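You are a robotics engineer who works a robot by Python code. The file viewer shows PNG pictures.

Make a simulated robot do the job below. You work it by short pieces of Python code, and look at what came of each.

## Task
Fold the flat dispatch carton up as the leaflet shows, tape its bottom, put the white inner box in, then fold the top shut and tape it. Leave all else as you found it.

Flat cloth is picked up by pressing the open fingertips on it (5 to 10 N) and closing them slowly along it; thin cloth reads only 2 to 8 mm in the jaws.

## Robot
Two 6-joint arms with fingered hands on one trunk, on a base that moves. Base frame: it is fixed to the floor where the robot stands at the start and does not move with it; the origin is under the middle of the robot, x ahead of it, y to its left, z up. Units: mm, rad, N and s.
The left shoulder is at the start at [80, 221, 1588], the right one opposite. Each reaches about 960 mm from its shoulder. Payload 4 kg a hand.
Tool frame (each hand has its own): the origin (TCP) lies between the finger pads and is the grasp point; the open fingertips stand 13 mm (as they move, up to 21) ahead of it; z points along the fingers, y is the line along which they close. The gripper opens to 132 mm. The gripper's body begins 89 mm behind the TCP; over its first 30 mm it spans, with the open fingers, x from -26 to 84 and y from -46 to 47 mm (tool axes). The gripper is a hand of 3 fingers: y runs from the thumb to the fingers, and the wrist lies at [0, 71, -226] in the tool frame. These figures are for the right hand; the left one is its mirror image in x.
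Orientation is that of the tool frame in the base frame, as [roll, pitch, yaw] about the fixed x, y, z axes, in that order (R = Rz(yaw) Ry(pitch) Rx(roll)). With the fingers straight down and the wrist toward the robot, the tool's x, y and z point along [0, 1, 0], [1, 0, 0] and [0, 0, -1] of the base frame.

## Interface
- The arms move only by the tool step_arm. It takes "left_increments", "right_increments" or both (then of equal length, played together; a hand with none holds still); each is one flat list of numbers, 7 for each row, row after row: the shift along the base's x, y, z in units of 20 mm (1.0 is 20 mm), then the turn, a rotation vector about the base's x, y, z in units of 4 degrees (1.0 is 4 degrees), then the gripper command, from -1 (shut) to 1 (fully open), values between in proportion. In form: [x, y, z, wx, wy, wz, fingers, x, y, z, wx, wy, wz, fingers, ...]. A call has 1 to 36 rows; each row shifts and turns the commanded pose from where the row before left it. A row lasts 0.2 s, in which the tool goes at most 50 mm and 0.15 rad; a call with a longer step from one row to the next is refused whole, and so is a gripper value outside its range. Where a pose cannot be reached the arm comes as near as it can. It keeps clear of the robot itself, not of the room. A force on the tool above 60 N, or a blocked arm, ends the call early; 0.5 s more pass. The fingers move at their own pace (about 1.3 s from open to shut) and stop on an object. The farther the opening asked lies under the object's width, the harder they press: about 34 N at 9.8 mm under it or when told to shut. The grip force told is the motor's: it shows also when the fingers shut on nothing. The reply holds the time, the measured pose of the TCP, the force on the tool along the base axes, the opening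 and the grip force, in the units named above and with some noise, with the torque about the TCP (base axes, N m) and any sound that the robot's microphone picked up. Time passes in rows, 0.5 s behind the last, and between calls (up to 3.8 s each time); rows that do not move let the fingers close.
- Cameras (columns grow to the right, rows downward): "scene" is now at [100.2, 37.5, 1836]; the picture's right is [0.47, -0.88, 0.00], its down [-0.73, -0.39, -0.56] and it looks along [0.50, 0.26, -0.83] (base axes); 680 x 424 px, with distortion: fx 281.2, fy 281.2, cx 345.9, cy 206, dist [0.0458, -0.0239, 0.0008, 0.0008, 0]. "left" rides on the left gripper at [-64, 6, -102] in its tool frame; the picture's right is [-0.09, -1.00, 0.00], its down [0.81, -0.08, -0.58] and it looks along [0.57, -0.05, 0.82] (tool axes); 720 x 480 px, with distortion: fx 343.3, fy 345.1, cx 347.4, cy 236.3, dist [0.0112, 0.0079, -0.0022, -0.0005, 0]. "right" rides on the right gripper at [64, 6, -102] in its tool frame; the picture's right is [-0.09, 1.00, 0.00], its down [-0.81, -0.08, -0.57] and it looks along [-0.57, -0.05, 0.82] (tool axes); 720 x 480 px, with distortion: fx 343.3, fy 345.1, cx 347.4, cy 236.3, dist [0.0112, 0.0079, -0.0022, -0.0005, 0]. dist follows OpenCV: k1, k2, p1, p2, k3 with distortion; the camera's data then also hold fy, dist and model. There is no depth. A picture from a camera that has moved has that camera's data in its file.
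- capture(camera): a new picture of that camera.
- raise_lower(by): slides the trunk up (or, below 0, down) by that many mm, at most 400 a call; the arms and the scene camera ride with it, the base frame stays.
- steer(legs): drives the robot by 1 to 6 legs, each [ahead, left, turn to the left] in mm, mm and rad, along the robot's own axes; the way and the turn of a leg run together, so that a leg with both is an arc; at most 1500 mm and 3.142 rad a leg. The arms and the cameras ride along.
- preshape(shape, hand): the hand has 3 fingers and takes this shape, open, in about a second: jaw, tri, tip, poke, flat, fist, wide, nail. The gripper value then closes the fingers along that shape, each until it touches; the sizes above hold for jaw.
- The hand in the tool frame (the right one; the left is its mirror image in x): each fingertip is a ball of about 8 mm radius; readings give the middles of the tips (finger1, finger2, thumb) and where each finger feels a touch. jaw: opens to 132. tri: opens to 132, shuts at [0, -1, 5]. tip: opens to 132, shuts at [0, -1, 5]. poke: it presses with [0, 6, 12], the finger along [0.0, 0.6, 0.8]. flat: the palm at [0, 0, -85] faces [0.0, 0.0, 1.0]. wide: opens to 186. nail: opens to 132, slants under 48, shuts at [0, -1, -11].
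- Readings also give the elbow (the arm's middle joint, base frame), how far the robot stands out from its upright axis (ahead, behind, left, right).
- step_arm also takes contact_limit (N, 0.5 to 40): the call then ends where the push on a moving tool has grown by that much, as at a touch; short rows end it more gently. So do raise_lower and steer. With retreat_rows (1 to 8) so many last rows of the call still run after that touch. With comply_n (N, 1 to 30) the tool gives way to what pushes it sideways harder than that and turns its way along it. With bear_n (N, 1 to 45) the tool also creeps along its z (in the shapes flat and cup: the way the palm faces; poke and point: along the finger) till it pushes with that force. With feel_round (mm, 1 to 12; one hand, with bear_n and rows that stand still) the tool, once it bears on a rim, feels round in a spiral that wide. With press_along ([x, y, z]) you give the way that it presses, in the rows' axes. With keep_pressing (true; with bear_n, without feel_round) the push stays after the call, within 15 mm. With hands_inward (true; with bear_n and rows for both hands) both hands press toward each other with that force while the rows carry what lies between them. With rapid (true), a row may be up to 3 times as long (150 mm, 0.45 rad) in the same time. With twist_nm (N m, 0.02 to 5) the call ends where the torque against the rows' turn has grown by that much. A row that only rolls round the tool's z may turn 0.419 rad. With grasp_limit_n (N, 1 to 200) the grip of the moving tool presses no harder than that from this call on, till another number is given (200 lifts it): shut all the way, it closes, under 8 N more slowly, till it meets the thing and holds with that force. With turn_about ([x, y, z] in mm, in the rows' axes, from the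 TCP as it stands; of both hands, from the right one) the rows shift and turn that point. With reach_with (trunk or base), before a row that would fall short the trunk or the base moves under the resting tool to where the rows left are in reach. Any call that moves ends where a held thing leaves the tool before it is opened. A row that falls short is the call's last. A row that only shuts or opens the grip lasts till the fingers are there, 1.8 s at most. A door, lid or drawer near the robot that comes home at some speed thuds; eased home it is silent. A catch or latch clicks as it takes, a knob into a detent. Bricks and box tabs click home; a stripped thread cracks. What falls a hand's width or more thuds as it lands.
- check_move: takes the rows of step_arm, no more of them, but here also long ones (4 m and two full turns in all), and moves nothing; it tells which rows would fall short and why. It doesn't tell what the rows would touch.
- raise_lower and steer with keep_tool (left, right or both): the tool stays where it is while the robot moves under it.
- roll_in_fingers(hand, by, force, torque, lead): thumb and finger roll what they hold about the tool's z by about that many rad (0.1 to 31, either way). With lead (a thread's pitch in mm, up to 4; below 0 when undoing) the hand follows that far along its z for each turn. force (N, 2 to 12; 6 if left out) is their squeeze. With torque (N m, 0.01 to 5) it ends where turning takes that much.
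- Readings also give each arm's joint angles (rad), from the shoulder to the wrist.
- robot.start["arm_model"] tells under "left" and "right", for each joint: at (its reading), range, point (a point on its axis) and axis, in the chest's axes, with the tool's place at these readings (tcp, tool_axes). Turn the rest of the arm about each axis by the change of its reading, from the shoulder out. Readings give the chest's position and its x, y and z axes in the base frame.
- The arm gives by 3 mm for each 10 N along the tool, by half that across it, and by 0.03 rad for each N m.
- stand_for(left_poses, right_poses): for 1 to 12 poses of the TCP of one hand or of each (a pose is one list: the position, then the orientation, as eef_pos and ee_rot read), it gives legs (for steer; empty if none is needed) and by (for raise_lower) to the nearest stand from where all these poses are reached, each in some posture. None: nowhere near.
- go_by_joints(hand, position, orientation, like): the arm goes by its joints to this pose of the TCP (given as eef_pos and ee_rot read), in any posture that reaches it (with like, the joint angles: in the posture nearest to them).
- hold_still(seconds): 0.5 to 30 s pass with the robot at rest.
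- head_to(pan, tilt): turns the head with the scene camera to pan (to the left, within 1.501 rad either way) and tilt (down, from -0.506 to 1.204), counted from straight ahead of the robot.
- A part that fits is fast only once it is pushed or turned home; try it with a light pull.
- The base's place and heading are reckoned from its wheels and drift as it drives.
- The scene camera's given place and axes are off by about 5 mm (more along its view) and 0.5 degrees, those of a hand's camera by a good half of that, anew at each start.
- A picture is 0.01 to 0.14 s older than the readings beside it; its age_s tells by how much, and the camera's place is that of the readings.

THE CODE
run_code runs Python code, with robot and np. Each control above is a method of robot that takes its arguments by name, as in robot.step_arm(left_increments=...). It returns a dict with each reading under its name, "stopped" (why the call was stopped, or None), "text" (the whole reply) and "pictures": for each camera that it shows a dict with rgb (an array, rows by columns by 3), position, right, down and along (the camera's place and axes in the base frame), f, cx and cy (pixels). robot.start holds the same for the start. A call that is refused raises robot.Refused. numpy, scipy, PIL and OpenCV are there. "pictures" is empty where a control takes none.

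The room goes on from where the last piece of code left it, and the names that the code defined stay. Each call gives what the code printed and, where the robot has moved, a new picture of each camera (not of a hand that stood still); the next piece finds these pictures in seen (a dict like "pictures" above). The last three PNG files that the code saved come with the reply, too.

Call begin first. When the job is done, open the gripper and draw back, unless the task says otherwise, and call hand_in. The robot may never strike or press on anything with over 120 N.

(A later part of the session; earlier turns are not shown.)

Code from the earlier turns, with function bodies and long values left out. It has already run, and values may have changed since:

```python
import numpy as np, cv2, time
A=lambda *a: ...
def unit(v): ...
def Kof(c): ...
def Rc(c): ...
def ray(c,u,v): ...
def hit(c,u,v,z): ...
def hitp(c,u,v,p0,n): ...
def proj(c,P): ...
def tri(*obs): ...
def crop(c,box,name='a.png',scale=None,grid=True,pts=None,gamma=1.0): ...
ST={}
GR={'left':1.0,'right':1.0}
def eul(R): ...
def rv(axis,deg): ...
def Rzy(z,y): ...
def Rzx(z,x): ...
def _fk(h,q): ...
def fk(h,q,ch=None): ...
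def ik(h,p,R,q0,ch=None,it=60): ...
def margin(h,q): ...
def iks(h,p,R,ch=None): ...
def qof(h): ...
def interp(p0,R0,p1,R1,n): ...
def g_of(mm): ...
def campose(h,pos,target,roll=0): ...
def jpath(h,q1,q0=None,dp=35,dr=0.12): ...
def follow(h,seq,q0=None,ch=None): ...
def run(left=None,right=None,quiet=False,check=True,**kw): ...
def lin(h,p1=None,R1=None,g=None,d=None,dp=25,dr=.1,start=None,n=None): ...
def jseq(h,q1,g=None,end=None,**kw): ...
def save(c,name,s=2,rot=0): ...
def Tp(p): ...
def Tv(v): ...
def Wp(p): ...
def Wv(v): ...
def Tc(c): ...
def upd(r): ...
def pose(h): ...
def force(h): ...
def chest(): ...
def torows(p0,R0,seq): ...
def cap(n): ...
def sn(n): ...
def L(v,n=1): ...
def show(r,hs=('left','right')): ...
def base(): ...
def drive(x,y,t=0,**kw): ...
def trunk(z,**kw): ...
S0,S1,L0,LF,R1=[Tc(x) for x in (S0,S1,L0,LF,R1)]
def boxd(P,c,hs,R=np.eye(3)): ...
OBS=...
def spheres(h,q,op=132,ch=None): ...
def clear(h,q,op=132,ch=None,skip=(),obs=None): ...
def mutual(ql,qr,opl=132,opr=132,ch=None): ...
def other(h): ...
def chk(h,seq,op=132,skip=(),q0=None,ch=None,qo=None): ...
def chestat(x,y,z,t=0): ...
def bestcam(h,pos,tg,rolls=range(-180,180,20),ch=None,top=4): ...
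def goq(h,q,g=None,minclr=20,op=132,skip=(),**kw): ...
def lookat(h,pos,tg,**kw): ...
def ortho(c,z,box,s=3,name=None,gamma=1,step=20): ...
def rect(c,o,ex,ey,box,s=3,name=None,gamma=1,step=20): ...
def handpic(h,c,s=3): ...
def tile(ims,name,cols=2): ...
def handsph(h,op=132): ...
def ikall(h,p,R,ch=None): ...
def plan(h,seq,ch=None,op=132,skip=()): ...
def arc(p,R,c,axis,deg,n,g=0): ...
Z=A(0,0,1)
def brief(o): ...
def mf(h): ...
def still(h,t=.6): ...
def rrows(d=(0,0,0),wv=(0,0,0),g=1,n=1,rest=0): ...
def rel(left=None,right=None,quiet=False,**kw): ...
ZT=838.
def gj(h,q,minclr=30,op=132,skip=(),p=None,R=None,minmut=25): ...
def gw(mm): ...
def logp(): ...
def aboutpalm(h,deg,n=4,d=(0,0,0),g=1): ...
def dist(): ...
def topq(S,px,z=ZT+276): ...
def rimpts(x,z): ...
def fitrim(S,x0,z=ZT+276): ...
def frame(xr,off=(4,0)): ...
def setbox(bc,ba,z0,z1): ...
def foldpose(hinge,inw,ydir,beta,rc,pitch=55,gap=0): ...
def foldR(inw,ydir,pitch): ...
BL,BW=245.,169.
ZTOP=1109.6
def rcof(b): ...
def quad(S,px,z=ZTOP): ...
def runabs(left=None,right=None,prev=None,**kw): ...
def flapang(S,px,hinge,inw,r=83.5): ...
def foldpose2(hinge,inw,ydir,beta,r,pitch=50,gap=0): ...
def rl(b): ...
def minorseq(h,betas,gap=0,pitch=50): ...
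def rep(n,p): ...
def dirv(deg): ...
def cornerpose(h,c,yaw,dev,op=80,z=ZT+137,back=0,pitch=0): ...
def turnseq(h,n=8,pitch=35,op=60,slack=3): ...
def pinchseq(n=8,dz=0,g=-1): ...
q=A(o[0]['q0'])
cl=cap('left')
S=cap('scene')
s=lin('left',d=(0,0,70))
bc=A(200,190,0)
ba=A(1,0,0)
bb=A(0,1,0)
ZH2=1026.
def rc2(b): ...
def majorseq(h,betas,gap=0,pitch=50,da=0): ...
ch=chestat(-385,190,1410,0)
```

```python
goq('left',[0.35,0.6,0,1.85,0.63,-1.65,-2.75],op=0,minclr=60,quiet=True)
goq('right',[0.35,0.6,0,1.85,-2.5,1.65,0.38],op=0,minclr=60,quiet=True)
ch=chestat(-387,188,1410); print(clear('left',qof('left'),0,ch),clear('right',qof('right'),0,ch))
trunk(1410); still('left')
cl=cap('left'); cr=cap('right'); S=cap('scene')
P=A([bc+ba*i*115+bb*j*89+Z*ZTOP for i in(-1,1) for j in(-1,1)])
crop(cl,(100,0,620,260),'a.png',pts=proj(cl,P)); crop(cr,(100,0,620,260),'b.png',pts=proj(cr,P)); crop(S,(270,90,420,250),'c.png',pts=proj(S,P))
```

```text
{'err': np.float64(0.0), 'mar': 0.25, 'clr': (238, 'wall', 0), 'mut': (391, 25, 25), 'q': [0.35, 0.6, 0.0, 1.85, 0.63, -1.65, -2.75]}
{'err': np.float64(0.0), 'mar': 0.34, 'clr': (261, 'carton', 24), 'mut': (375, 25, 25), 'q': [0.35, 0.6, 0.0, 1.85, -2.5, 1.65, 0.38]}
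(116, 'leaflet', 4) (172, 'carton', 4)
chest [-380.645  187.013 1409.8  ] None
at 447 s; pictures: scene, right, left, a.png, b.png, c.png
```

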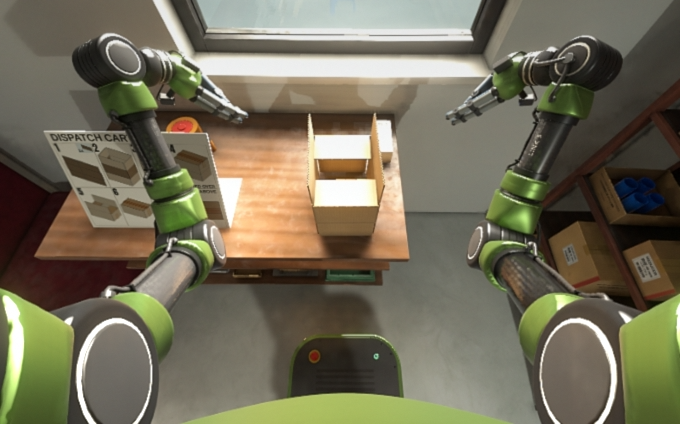

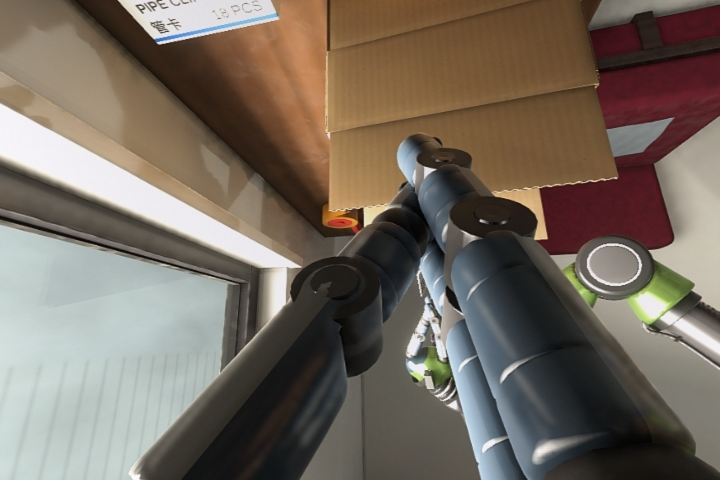

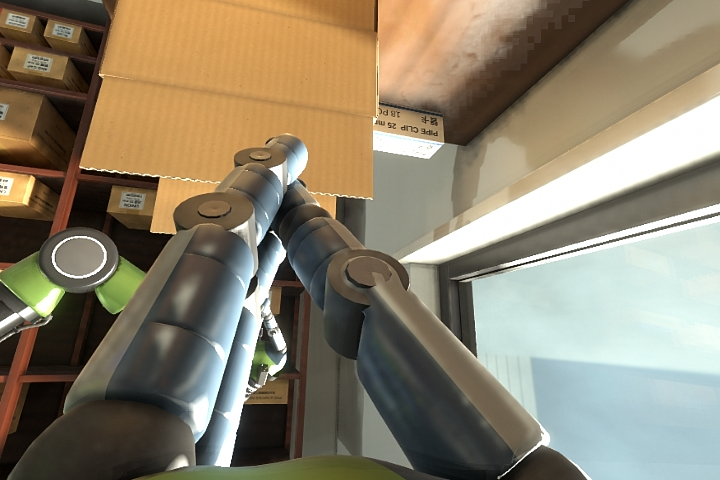

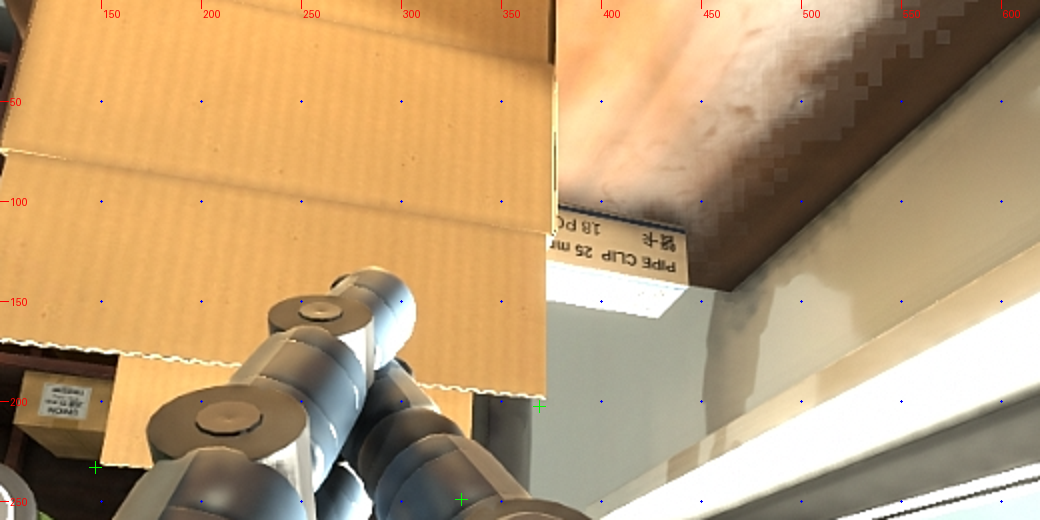

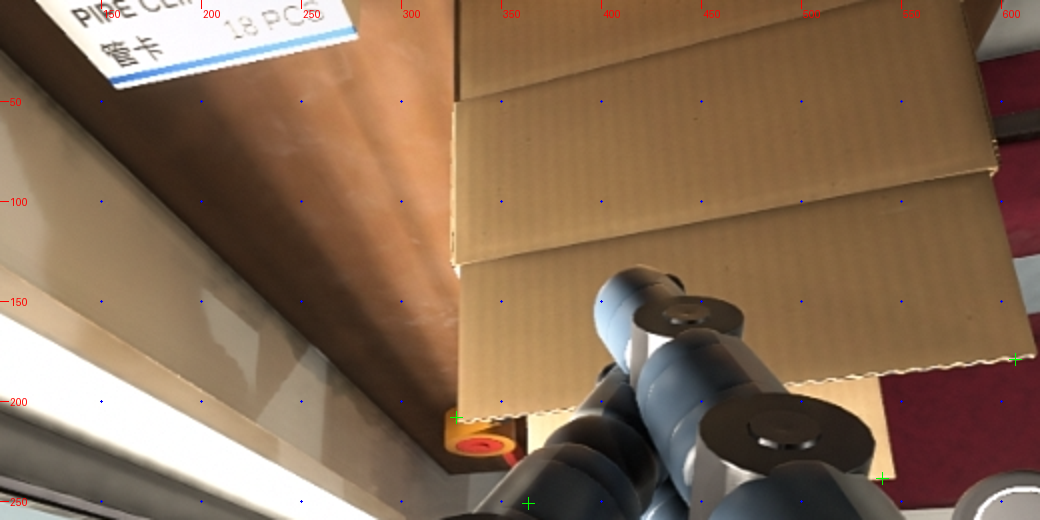

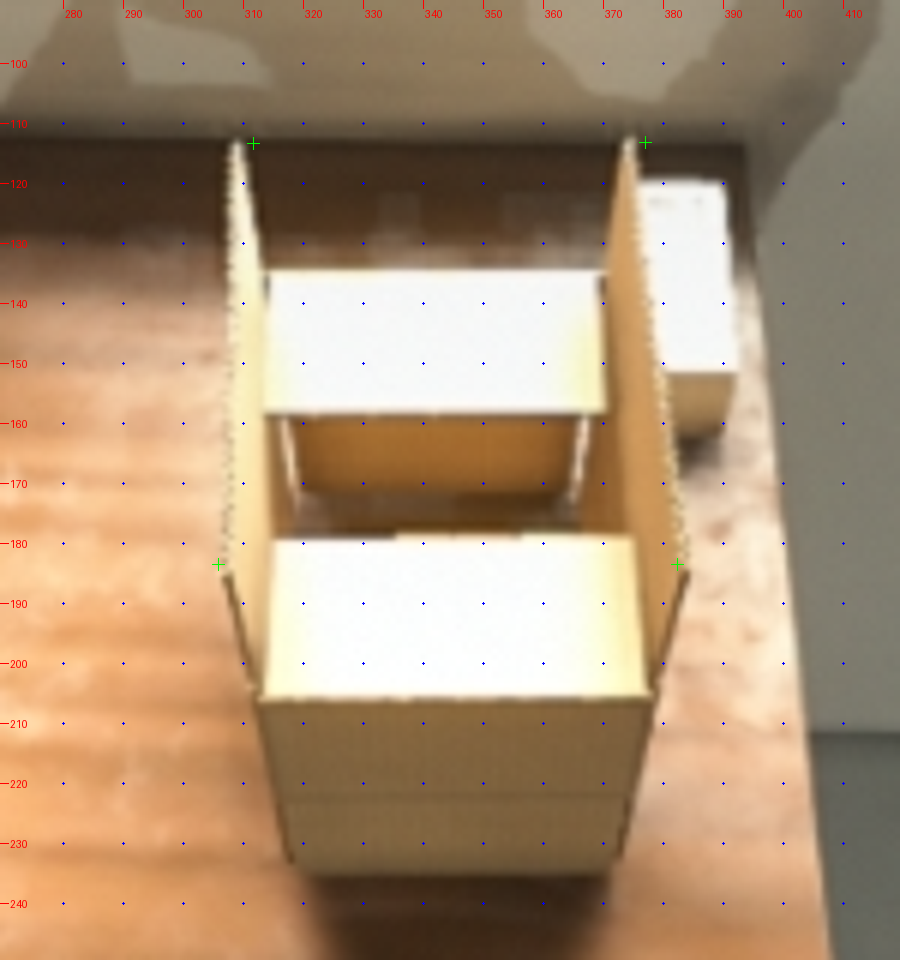

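```python
print('Ln',tri((cl,81,166),(cr,547,238)),hit(S,306.5,184.5,ZTOP))
print('Rn',tri((cr,618,178),(cl,150,231)),hit(S,384,184.5,ZTOP))
print('Lf',tri((cl,372,198),(S,309,113)),hit(S,309,113,ZTOP))
print('Rf',tri((cr,329,211),(S,374.5,112.5)),hit(S,374.5,112.5,ZTOP))
print([L(hit(S,*p,1024.5)) for p in((313,206),(378,205.5),(313.5,134.5),(370,134.3))])
```

```text
Ln (array([  82.555,  271.555, 1108.353]), [3.8, 3.8]) [  82.643  277.657 1109.6  ]
Rn (array([  83.307,   95.411, 1108.341]), [4.2, 4.2]) [  82.474   97.578 1109.6  ]
Lf (array([ 315.725,  286.582, 1108.697]), [1.1, 1.1]) [ 316.368  286.45  1109.6  ]
Rf (array([ 316.41 ,  108.104, 1110.201]), [0.7, 0.7]) [ 318.096  108.002 1109.6  ]
[[73.4, 270.7, 1024.5], [74.8, 103.5, 1024.5], [319.7, 283.0, 1024.5], [320.4, 113.7, 1024.5]]
at 447 s; pictures: none, as the robot has not moved
```

```python
bc=A(199.2,191,0); ba=dirv(2.9); bb=np.cross(Z,ba); setbox(bc,ba,ZT,ZTOP)
sq={}
for h in('left','right'):
    t=majorseq(h,[-4],14)[0]; s=lin(h,t[0]+Z*40-t[1][:,2]*30,t[1]); s+=lin(h,t[0],t[1],start=s[-1],dp=15); sq[h]=s
    print(chk(h,s,0))
run(left=sq['left'],right=sq['right']); prev={h:sq[h][-1] for h in sq}
sq={h:majorseq(h,[-4],9)+majorseq(h,[-4],4)+majorseq(h,[-4,-2,0,2.5,5,7.5,10,10,10,10]) for h in prev}
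r=runabs(**sq,prev=prev); prev={h:sq[h][-1] for h in sq}
def lf(): return [L([mf(h)@ba,mf(h)@bb,mf(h)[2]]) for h in ('left','right')]
print(10,lf())
for b in range(20,71,10):
    sq={h:majorseq(h,[b-7.5,b-5,b-2.5,b,b,b,b]) for h in prev}
    r=runabs(**sq,prev=prev); prev={h:sq[h][-1] for h in sq}
    print(b,lf(),r['stopped'])
    if max(np.linalg.norm(mf(h)) for h in prev)>10: break
S=cap('scene'); crop(S,(250,90,440,250),'a.png')
```

```text
{'err': np.float64(0.0), 'mar': 0.25, 'clr': (25, 'carton', 0), 'mut': (359, 25, 25), 'q': [0.14, 0.37, 0.0, 1.94, 0.58, -1.52, -2.75]}
{'err': np.float64(0.0), 'mar': 0.35, 'clr': (25, 'carton', 4), 'mut': (351, 0, 4), 'q': [0.11, 0.43, 0.0, 1.84, -2.51, 1.52, 0.32]}
t 449.2 stopped None
  left [215.4, 324.7, 1101.8] z [0.03, -0.64, -0.76] y [-1.0, -0.05, -0.0] F [-0.0, -1.2, 0.6] T [-0.0, 0.02, -0.01] open 0.1 ff 0.1 q [0.14, 0.36, 0.0, 1.96, 0.58, -1.52, -2.74]
  right [230.2, 58.1, 1101.1] z [-0.04, 0.64, -0.76] y [-1.0, -0.05, 0.0] F [0.3, -0.3, 0.2] T [-0.02, 0.01, 0.0] open 0.4 ff 0.0 q [0.12, 0.42, 0.0, 1.84, -2.5, 1.53, 0.32]
10 [[0.2, 4.0, -0.8], [0.2, -3.9, -0.6]]
20 [[-0.1, 5.2, -0.1], [0.1, -5.7, 0.1]] None
30 [[-0.2, 5.6, 0.9], [-0.5, -6.1, 0.8]] None
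40 [[-0.0, 4.9, 2.2], [0.2, -4.7, 1.6]] None
50 [[-0.5, 5.1, 4.2], [-0.0, -5.0, 2.2]] None
60 [[0.9, 5.1, 5.0], [-2.5, -5.1, 5.3]] None
70 [[-0.6, 3.8, 5.0], [0.5, -4.4, 5.3]] None
at 462 s; pictures: scene, right, left, a.png
```

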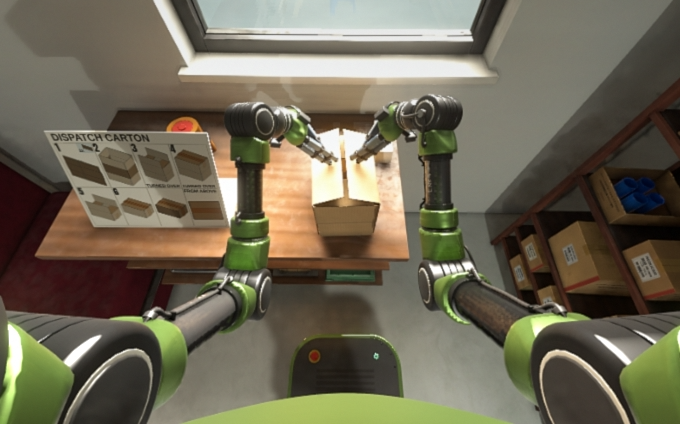

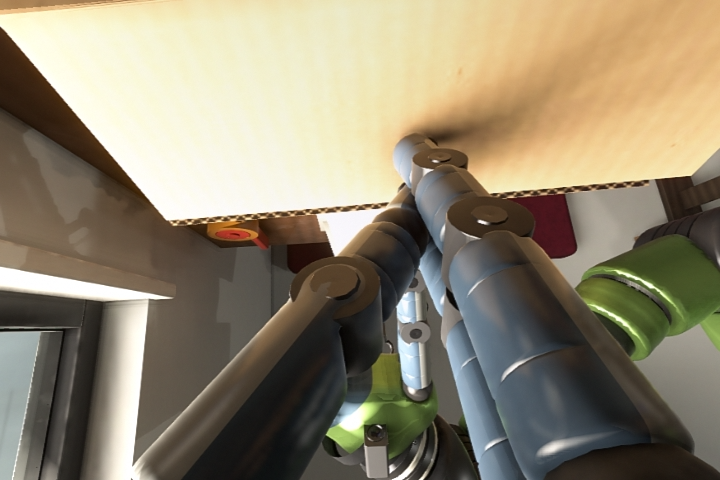

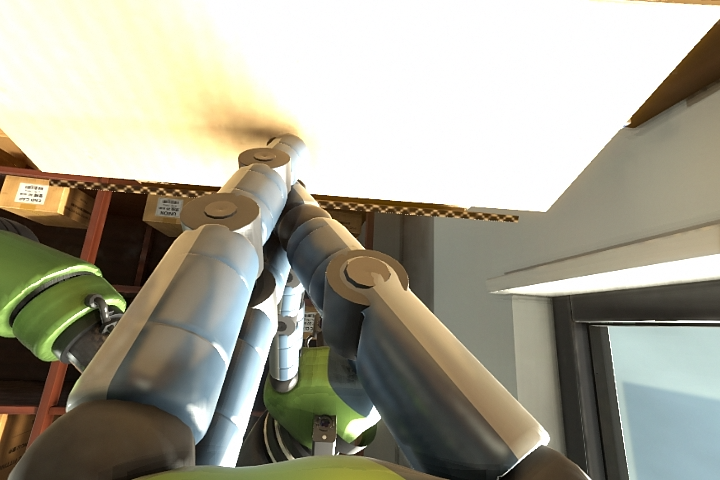

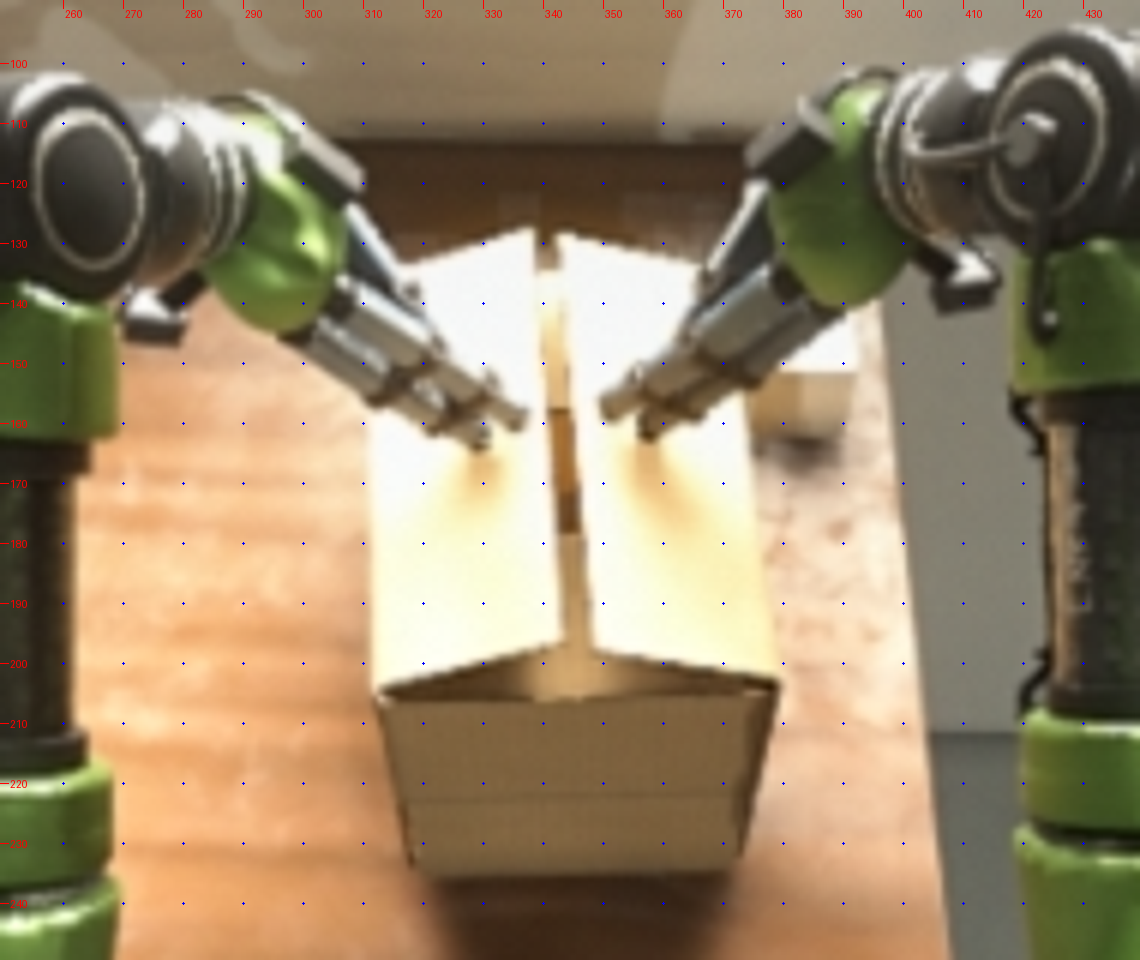

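```python
for b in (78,84,88,90,92,94,96,98):
    sq={h:majorseq(h,[b-2,b,b,b,b]) for h in prev}
    r=runabs(**sq,prev=prev); prev={h:sq[h][-1] for h in sq}
    print(b,lf(),L(pose('left')[0]),L(pose('right')[0]))
    if min(mf(h)[2] for h in prev)>8.5: break
still('left',20); print('after 20 s',lf())
S=cap('scene'); crop(S,(250,90,440,250),'a.png')
```

```text
78 [[-0.2, 3.5, 5.1], [-0.9, -3.2, 5.3]] [220.0, 228.8, 1070.0] [224.9, 152.1, 1067.4]
84 [[-0.4, 3.0, 4.8], [0.2, -3.0, 5.2]] [220.1, 227.5, 1063.9] [223.9, 156.8, 1063.0]
88 [[-0.4, 1.8, 4.8], [-0.2, -2.2, 5.1]] [221.4, 224.9, 1059.9] [225.9, 158.5, 1059.5]
90 [[0.1, 2.0, 4.4], [0.0, -2.2, 4.5]] [219.8, 225.8, 1057.8] [224.5, 158.4, 1058.2]
92 [[0.5, 2.1, 6.4], [-0.4, -2.6, 7.6]] [219.7, 224.3, 1057.7] [225.3, 159.2, 1057.7]
94 [[-0.2, 2.3, 9.6], [-4.1, -1.4, 10.0]] [219.2, 224.1, 1057.0] [221.9, 160.2, 1057.2]
after 20 s [[-0.6, -0.0, 8.2], [-0.8, 0.2, 8.7]]
at 490 s; pictures: scene, right, left, a.png
```

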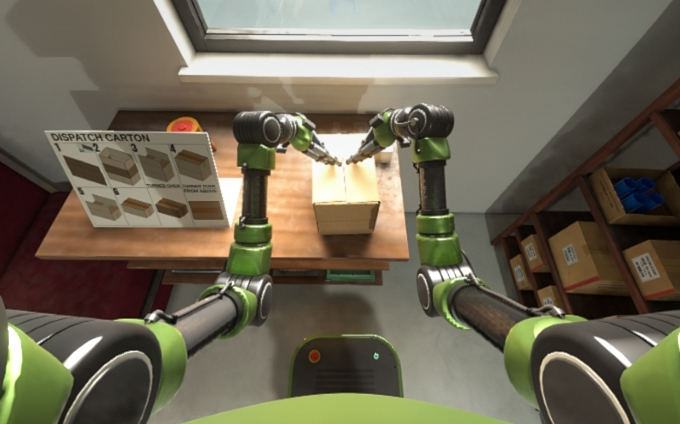

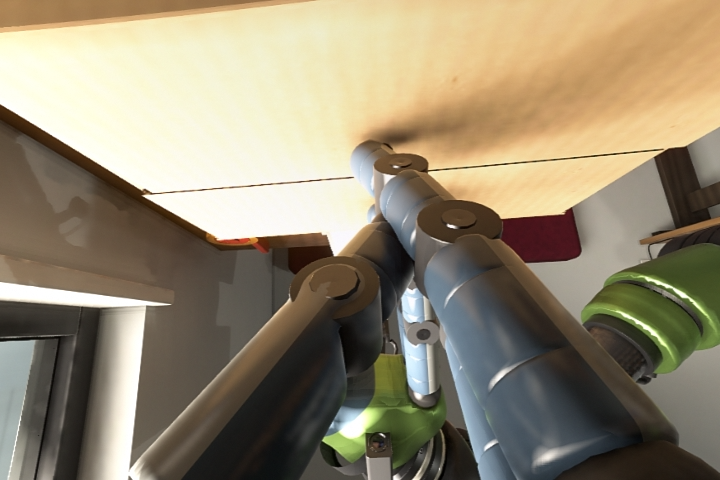

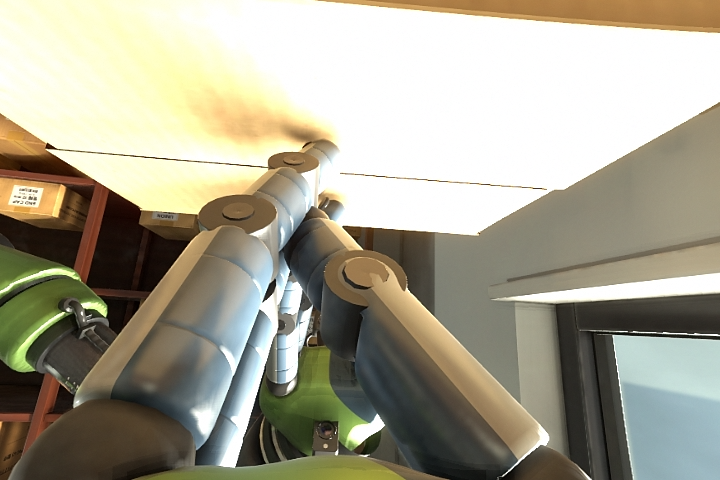

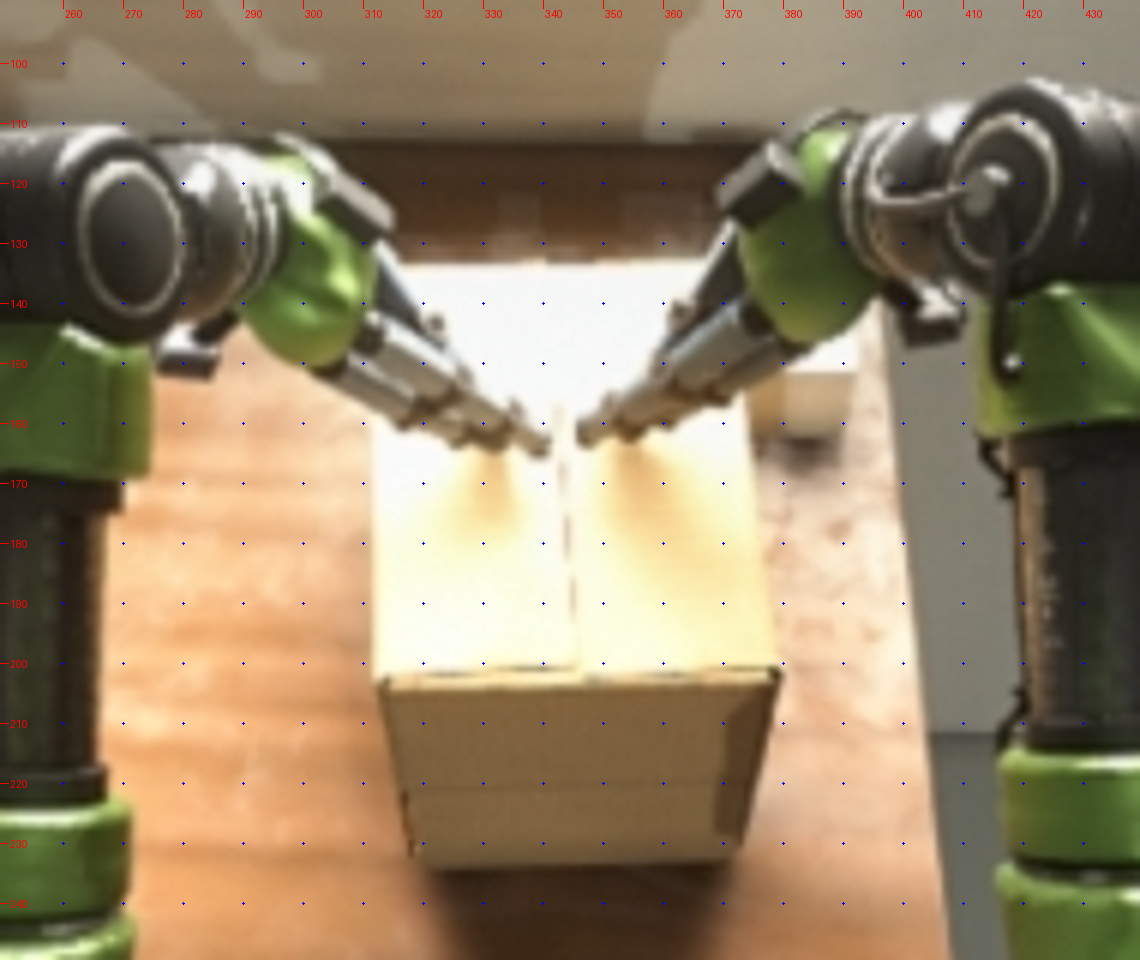

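```python
sq={h:majorseq(h,list(np.arange(92,39,-3.))) for h in prev}
r=runabs(**sq,prev=prev); prev={h:sq[h][-1] for h in sq}
sl=lin('left',d=Z*90+bb*90); sr=lin('right',d=Z*90-bb*90)
print(chk('left',sl,0,skip=('carton',)),chk('right',sr,0,skip=('carton',))); run(left=sl,right=sr); still('left')
cl=cap('left'); cr=cap('right'); S=cap('scene'); crop(S,(270,100,420,250),'a.png',gamma=1.8)
```

```text
{'err': np.float64(0.0), 'mar': 0.3, 'clr': (138, 'leaflet', 16), 'mut': (101, 0, 4), 'q': [0.19, 0.51, 0.0, 2.0, 0.62, -1.7, -2.66]} {'err': np.float64(0.0), 'mar': 0.27, 'clr': (212, 'table', 24), 'mut': (114, 0, 4), 'q': [0.15, 0.57, 0.0, 1.88, -2.48, 1.69, 0.42]}
t 496.5 stopped None
  left [215.1, 343.5, 1181.8] z [0.03, -0.64, -0.76] y [-1.0, -0.05, -0.0] F [1.3, 0.5, -0.1] T [-0.03, 0.05, 0.0] open 0.1 ff 0.1 q [0.18, 0.51, 0.0, 2.01, 0.62, -1.7, -2.65]
  right [229.5, 38.0, 1183.3] z [-0.04, 0.64, -0.76] y [-1.0, -0.05, 0.0] F [0.4, -0.8, -0.9] T [-0.01, 0.01, -0.01] open 0.0 ff 0.1 q [0.16, 0.57, 0.0, 1.89, -2.47, 1.7, 0.41]
at 497 s; pictures: scene, right, left, a.png
```

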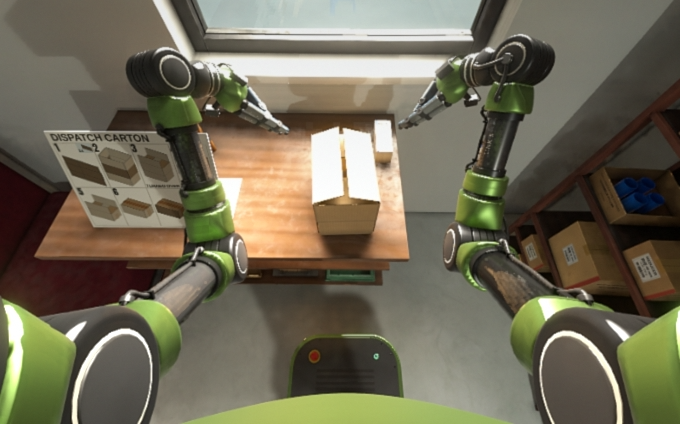

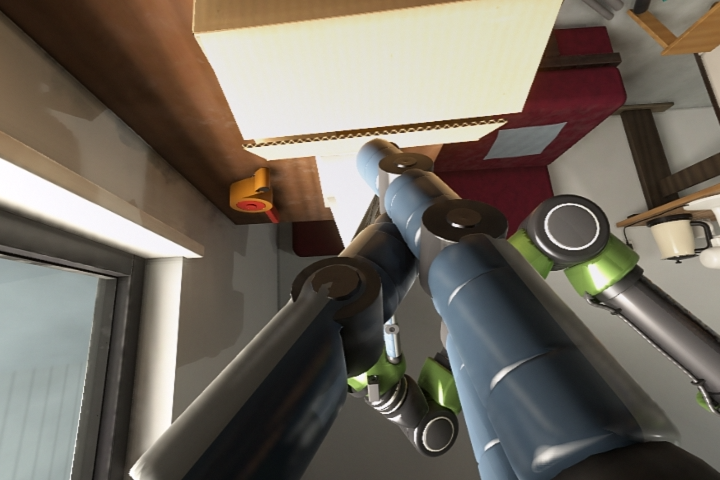

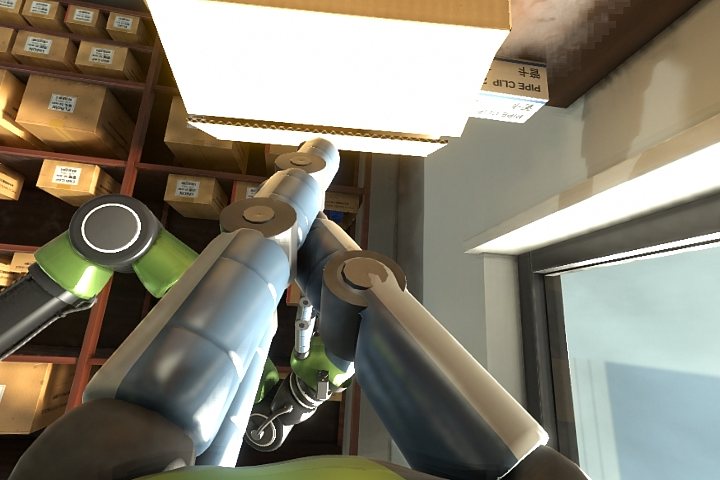

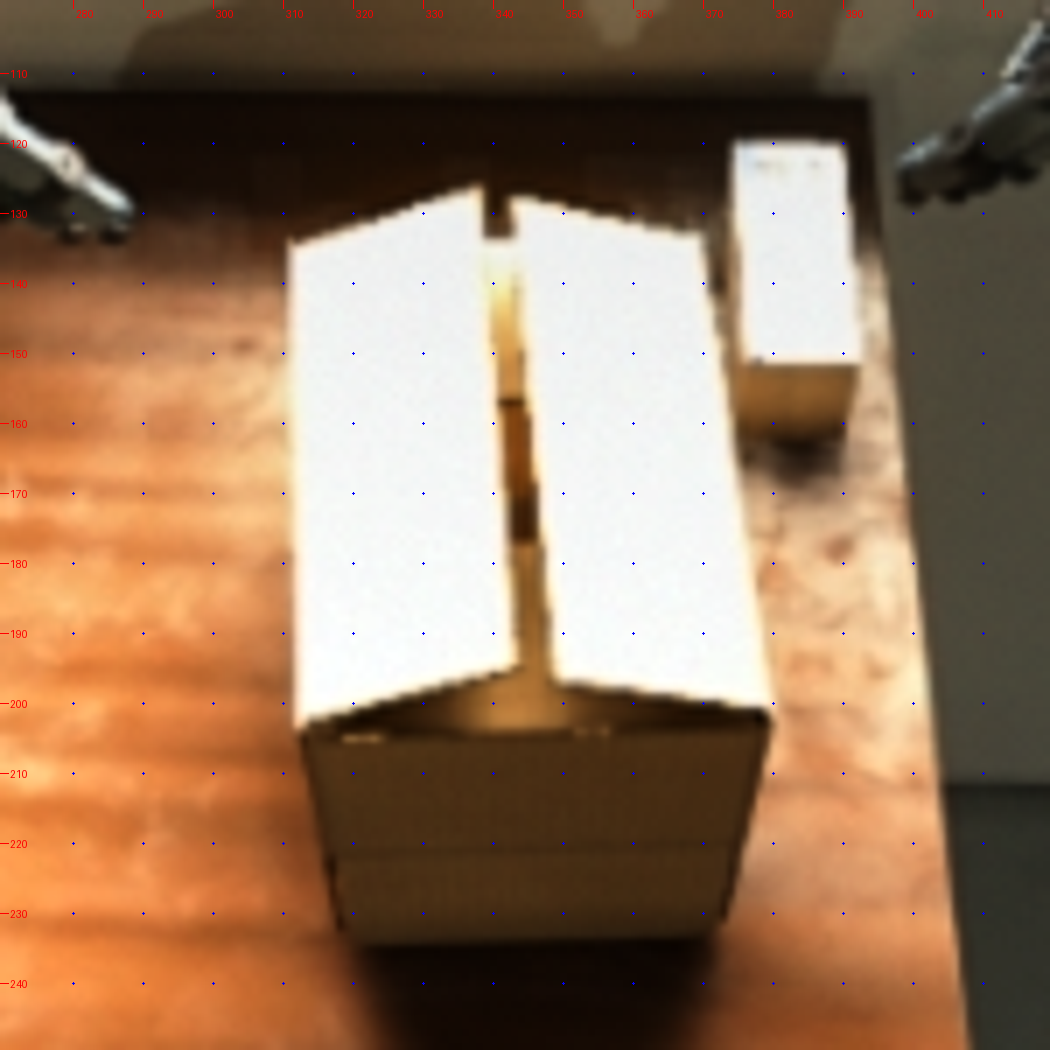

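```python
print('lower',tri((S,383,284),(S0,390,295),(S1,338,217)),'upper',tri((S,389,270),(S0,397,279),(S1,338,201)))
setbox(A(203,191,0),dirv(3.5),ZT,1060)
GH=A(450.5,858,866)
def gunR(tilt): return Rzy(A(0,np.sin(np.radians(tilt)),-np.cos(np.radians(tilt))),A(-1,0,0))
res=[]
for bx,by,t in ((-260,720,0),(-220,720,0),(-260,740,.35),(-240,740,.35),(-280,720,.6),(-240,700,.6)):
  for cz in (1380,1450,1520):
    ch=chestat(bx,by,cz,t)
    for tilt in (0,20):
        q,e,er=ik('right',GH,gunR(tilt),[-.5,.8,0,.5,0,-1,2.6],ch,150); 
        if e>1: q,e,er=ik('right',GH,gunR(tilt),[-.5,.8,0,.5,0,-1,-2.6],ch,150)
        if e<1: res.append((clear('right',q,50,ch,skip=('gun','table')),bx,by,t,cz,tilt,L(q,2)))
for r_ in sorted(res,reverse=True)[:14]: print(r_)
```

```text
lower (array([ 61.731,  11.136, 266.344]), [6.9, 1.0, 7.8]) upper (array([ 57.574,  10.827, 521.075]), [0.9, 4.0, 4.6])
((13, 'leaflet', 22), -260, 740, 0.35, 1520, 0, [-0.2, 0.7, 0.0, 0.47, -0.6, -0.64, -2.2])
((1, 'leaflet', 22), -240, 740, 0.35, 1520, 0, [-0.22, 0.59, 0.0, 0.68, -0.55, -0.73, -2.26])
((-6, 'leaflet', 22), -280, 720, 0.6, 1520, 0, [0.06, 0.53, 0.0, 0.78, -0.5, -0.75, -2.33])
((-11, 'leaflet', 22), -240, 700, 0.6, 1520, 0, [-0.01, 0.43, 0.0, 0.94, -0.52, -0.84, -2.29])
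((-15, 'leaflet', 22), -260, 740, 0.35, 1520, 20, [-0.08, 0.52, 0.0, 0.75, -0.06, -0.51, -2.55])
((-22, 'leaflet', 22), -240, 740, 0.35, 1520, 20, [-0.09, 0.44, 0.0, 0.88, -0.07, -0.56, -2.52])
((-26, 'leaflet', 22), -280, 720, 0.6, 1520, 20, [0.19, 0.41, 0.0, 0.94, -0.02, -0.58, -2.59])
((-28, 'leaflet', 22), -220, 720, 0, 1450, 20, [-0.5, 0.67, 0.0, 0.71, -0.13, -0.62, -2.44])
((-29, 'leaflet', 22), -260, 740, 0.35, 1450, 0, [-0.2, 0.57, 0.0, 0.93, -0.44, -0.92, -2.43])
((-31, 'leaflet', 22), -240, 700, 0.6, 1520, 20, [0.12, 0.31, 0.0, 1.09, -0.1, -0.63, -2.48])
((-32, 'leaflet', 22), -220, 720, 0, 1380, 0, [-0.6, 0.78, 0.0, 0.75, -0.45, -0.98, -2.39])
((-34, 'leaflet', 22), -240, 740, 0.35, 1450, 0, [-0.22, 0.51, 0.0, 1.03, -0.43, -0.97, -2.43])
((-34, 'leaflet', 22), -240, 700, 0.6, 1380, 20, [0.12, 0.28, 0.0, 1.54, -0.07, -1.06, -2.53])
((-34, 'leaflet', 21), -240, 700, 0.6, 1380, 0, [-0.01, 0.39, 0.0, 1.41, -0.4, -1.23, -2.51])
at 497 s; pictures: none, as the robot has not moved
```

```python
def spheres(h,q,op=132,ch=None):
    p,R,pts=fk(h,q,ch); S=handsph(h,op); P=S[:,:3]@R.T+p; r=list(S[:,3]); P=list(P)
    sh,el,wr=pts[1],pts[3],pts[5]
    P.append(wr); r.append(58)
    for t,rr in((.15,50),(.3,48),(.42,46),(.54,36),(.66,36),(.78,44),(.88,48)): P.append(el+(wr-el)*t); r.append(rr)
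    P.append(el); r.append(65)
    for t in(.3,.55,.8): P.append(sh+(el-sh)*t); r.append(55)
    return A(P),A(r)
GRL=A(476.5,787.5,868)
res=[]
for bx,by,t in ((-230,570,0),(-230,480,0),(-230,660,0),(-215,570,0),(-250,620,-.25)):
  for cz in (1460,1500,1540,1580):
    ch=chestat(bx,by,cz,t)
    for az in (160,200):
      for lean in (0,12):
        R=Rzy(-Z+A(np.tan(np.radians(lean)),0,0),dirv(az))
        for q7 in(2.6,-2.6):
          q,e,er=ik('left',GRL,R,[0,.8,0,.5,0,-1,q7],ch,100)
          if e<1 and er<.01: res.append((clear('left',q,132,ch,skip=('gun','table')),bx,by,t,cz,az,lean,L(q,2))); break
for r_ in sorted(res,reverse=True)[:14]: print(r_)
```

```text
((56, 'leaflet', 25), -250, 620, -0.25, 1580, 200, 0, [0.15, 0.68, 0.0, 0.31, -0.71, -0.44, -2.13])
((51, 'leaflet', 24), -250, 620, -0.25, 1580, 160, 0, [0.24, 0.64, 0.0, 0.39, 0.56, -0.42, 2.35])
((46, 'leaflet', 24), -230, 660, 0, 1540, 160, 0, [-0.12, 0.74, 0.0, 0.34, 0.36, -0.42, 2.63])
((45, 'leaflet', 24), -230, 480, 0, 1540, 200, 0, [0.11, 0.73, 0.0, 0.36, -0.37, -0.43, -2.62])
((40, 'leaflet', 24), -230, 570, 0, 1540, 200, 0, [-0.05, 0.69, 0.0, 0.43, -0.52, -0.52, -2.37])
((40, 'leaflet', 24), -230, 570, 0, 1540, 160, 0, [0.04, 0.69, 0.0, 0.43, 0.51, -0.52, 2.39])
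((28, 'leaflet', 23), -215, 570, 0, 1540, 200, 0, [-0.05, 0.58, 0.0, 0.63, -0.45, -0.61, -2.45])
((28, 'leaflet', 23), -215, 570, 0, 1540, 160, 0, [0.04, 0.58, 0.0, 0.63, 0.44, -0.6, 2.47])
((19, 'leaflet', 23), -250, 620, -0.25, 1540, 200, 0, [0.15, 0.51, 0.0, 0.76, -0.46, -0.68, -2.42])
((18, 'leaflet', 23), -250, 620, -0.25, 1540, 160, 0, [0.24, 0.5, 0.0, 0.78, 0.37, -0.64, 2.58])
((15, 'leaflet', 23), -230, 660, 0, 1500, 200, 0, [-0.21, 0.63, 0.0, 0.67, -0.52, -0.75, -2.3])
((14, 'leaflet', 23), -230, 480, 0, 1500, 160, 0, [0.2, 0.63, 0.0, 0.68, 0.51, -0.75, 2.32])
((13, 'leaflet', 25), -230, 570, 0, 1580, 200, 12, [-0.05, 0.69, 0.0, 0.21, -1.43, -0.27, -1.4])
((13, 'leaflet', 25), -230, 570, 0, 1580, 160, 12, [0.04, 0.69, 0.0, 0.21, 1.44, -0.26, 1.41])
at 497 s; pictures: none, as the robot has not moved
```

```python
upd(robot.preshape(shape='jaw',hand='left')); GR['left']=1
upd(robot.preshape(shape='jaw',hand='right')); GR['right']=1
trunk(1540)
q=qof('right'); q[0]=.45; goq('right',q,quiet=True)
ch=chestat(-230,490,1540); print(clear('left',qof('left'),132,ch),clear('right',qof('right'),132,ch))
drive(-330,490,0); drive(-232,490,0)
Rg=Rzy(-Z,dirv(200))
s=[(GRL+Z*dz,Rg,1) for dz in(130,100,60,30,0)]
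o=plan('left',s,None,132,skip=('gun','table')); print(o)
```

```text
chest [-382.399  185.746 1537.6  ] None
{'err': np.float64(0.0), 'mar': 0.31, 'clr': (241, 'carton', 27), 'mut': (288, 0, 4), 'q': [0.45, 0.57, 0.0, 1.89, -2.47, 1.7, 0.42]}
(161, 'leaflet', 27) (121, 'carton', 27)
base (array([-335.159,  488.955]), 0.007000000000000006) None
base (array([-225.501,  487.651]), -0.0010000000000000009) None
[{'mar': 0.16, 'sing': 0.47, 'jump': 0.28, 'q0': [0.1, 0.52, 0.0, 1.14, -0.19, -0.99, -2.84], 'q1': [0.1, 0.7, 0.0, 0.43, -0.36, -0.47, -2.62], 'clr': (40, 'leaflet', 24)}]
at 507 s; pictures: scene, right, left
```

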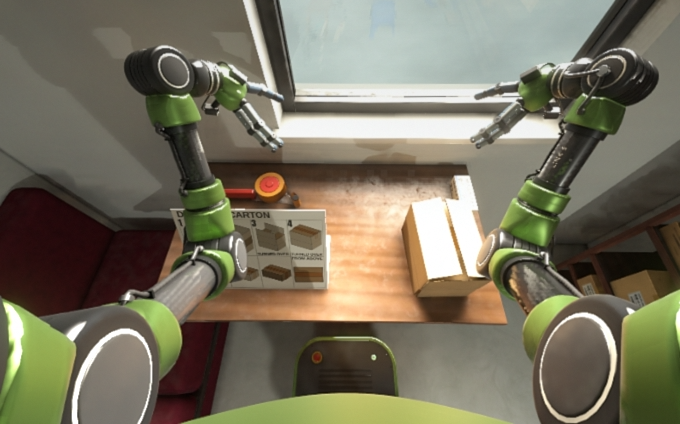

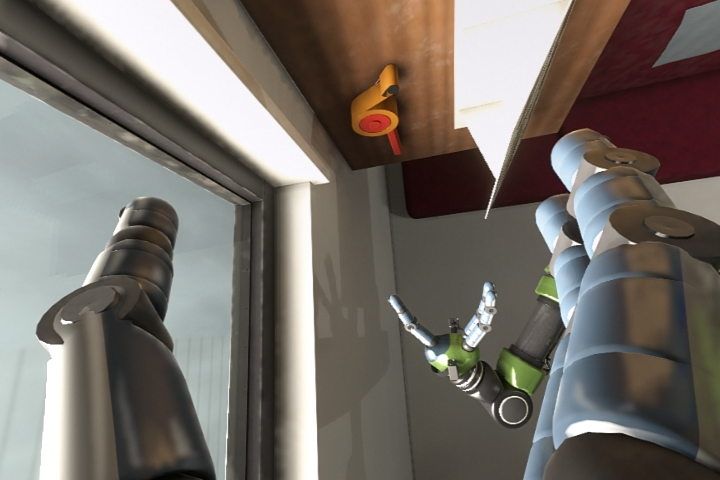

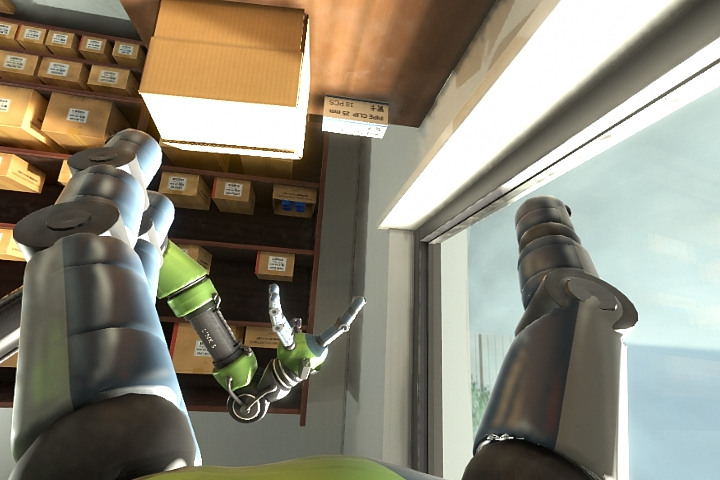

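```python
cr=sn('right'); S=sn('scene')
print('sill',tri((cr,329,183),(S,272,138)),'hub',tri((cr,374,127),(S,269,181)),'leaflet TL',tri((cr,487,218),(S,170,209)))
goq('left',o[0]['q0'],minclr=20,skip=('gun',)); run(left=lin('left',GRL+Z*110,Rg),quiet=True); still('left')
cl=cap('left'); cr=cap('right'); ortho(cl,889,(380,580,630,900),4,'a.png',.7)
```

```text
sill (array([ 586.684,  754.745, 1026.534]), [4.0, 4.0]) hub (array([481.288, 780.459, 900.019]), [1.9, 1.9]) leaflet TL (array([ 248.909,  968.088, 1103.459]), [0.9, 0.9])
{'err': np.float64(0.0), 'mar': 0.16, 'clr': (55, 'sill', 8), 'mut': (370, 28, 28), 'q': [0.1, 0.52, 0.0, 1.14, -0.19, -0.99, -2.84]}
t 510.6 stopped None
  left [480.5, 790.0, 998.9] z [-0.0, 0.0, -1.0] y [-0.94, -0.34, -0.0] F [0.7, -0.2, 0.0] T [0.01, -0.01, -0.03] open 131.9 ff 0.1 q [0.1, 0.51, 0.0, 1.16, -0.19, -1.0, -2.84]
at 512 s; pictures: scene, left, a.png
```

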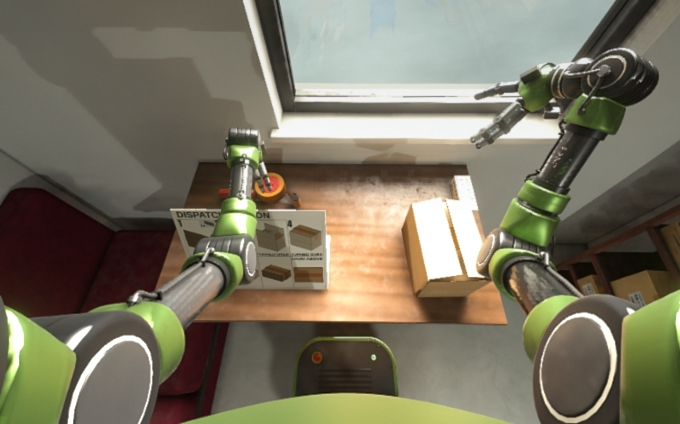

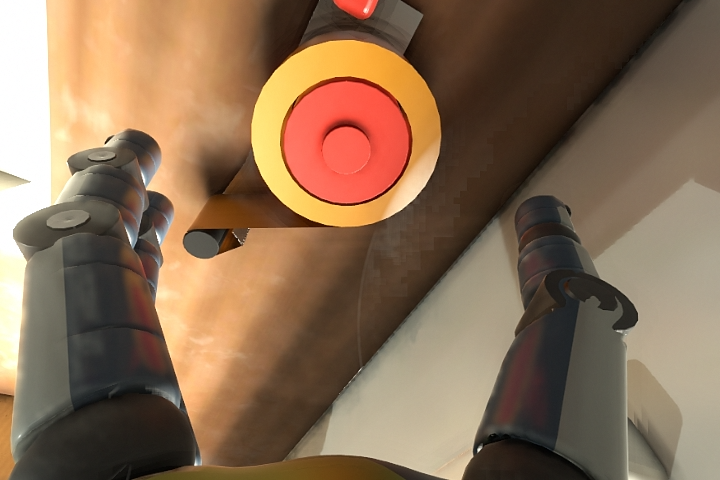

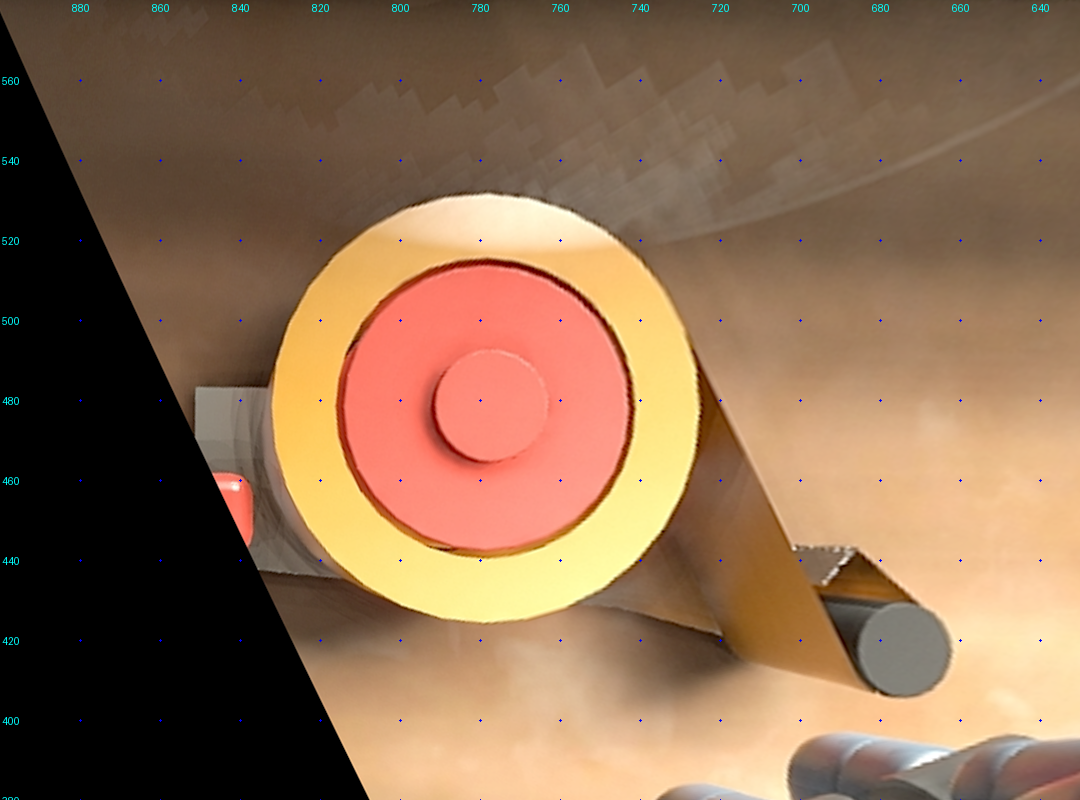

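```python
GRL=A(478.3,780,870); GUNHOME=(GRL.copy(),Rg.copy())
run(left=lin('left',GRL+Z*50,Rg,dp=15),quiet=True)
r=run(left=lin('left',GRL,Rg,dp=8),contact_limit=4)
cr=cap('right'); save(cr,'a.png')
rel(left=rrows(g=g_of(118),n=1,rest=2),quiet=True)
r=rel(left=rrows(g=-1,n=3,rest=3),grasp_limit_n=30)
r=rel(left=rrows((0,0,25),g=-1,n=6,rest=4)); print(still('left',2),Tv(ST['left_ft_torque']))
cr=cap('right'); crop(cr,(300,40,460,200),'b.png')
```

```text
t 516.7 stopped None
  left [479.3, 778.7, 870.8] z [-0.0, -0.0, -1.0] y [-0.94, -0.34, 0.0] F [0.4, -0.0, -0.5] T [-0.01, 0.0, -0.01] open 131.9 ff 0.1 q [0.08, 0.64, 0.0, 0.56, -0.33, -0.54, -2.65]
t 520.3 stopped None
  left [479.4, 780.0, 871.9] z [-0.01, 0.0, -1.0] y [-0.94, -0.34, 0.01] F [-0.0, 0.8, 0.4] T [-0.02, 0.11, -0.05] open 100.0 ff 29.7 q [0.08, 0.65, 0.0, 0.55, -0.33, -0.54, -2.65]
  + left_mean force [0.03, -0.01, -0.26]
  + left_touch [[-9.8, 54.7, 6.2], [10.9, 53.7, 5.3], [1.1, -51.1, 3.8]]
  + right_mean force [-0.04, -0.23, -0.15]
t 522.4 stopped None
  left [477.4, 779.0, 896.3] z [-0.0, -0.0, -1.0] y [-0.94, -0.34, 0.0] F [-0.1, -0.2, -4.2] T [-0.08, -0.01, -0.01] open 100.0 ff 30.1 q [0.08, 0.56, 0.0, 0.77, -0.27, -0.67, -2.73]
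  + left_mean force [0.07, 0.16, -4.16]
  + left_touch [[-10.5, 53.1, 5.4], [11.1, 53.6, 4.5], [1.2, -51.9, 4.1]]
  + right_mean force [0.34, 0.05, -0.24]
[ 0.013  0.091 -4.03 ] [-0.029 -0.021  0.02 ]
at 524 s; pictures: scene, left, a.png, b.png
```

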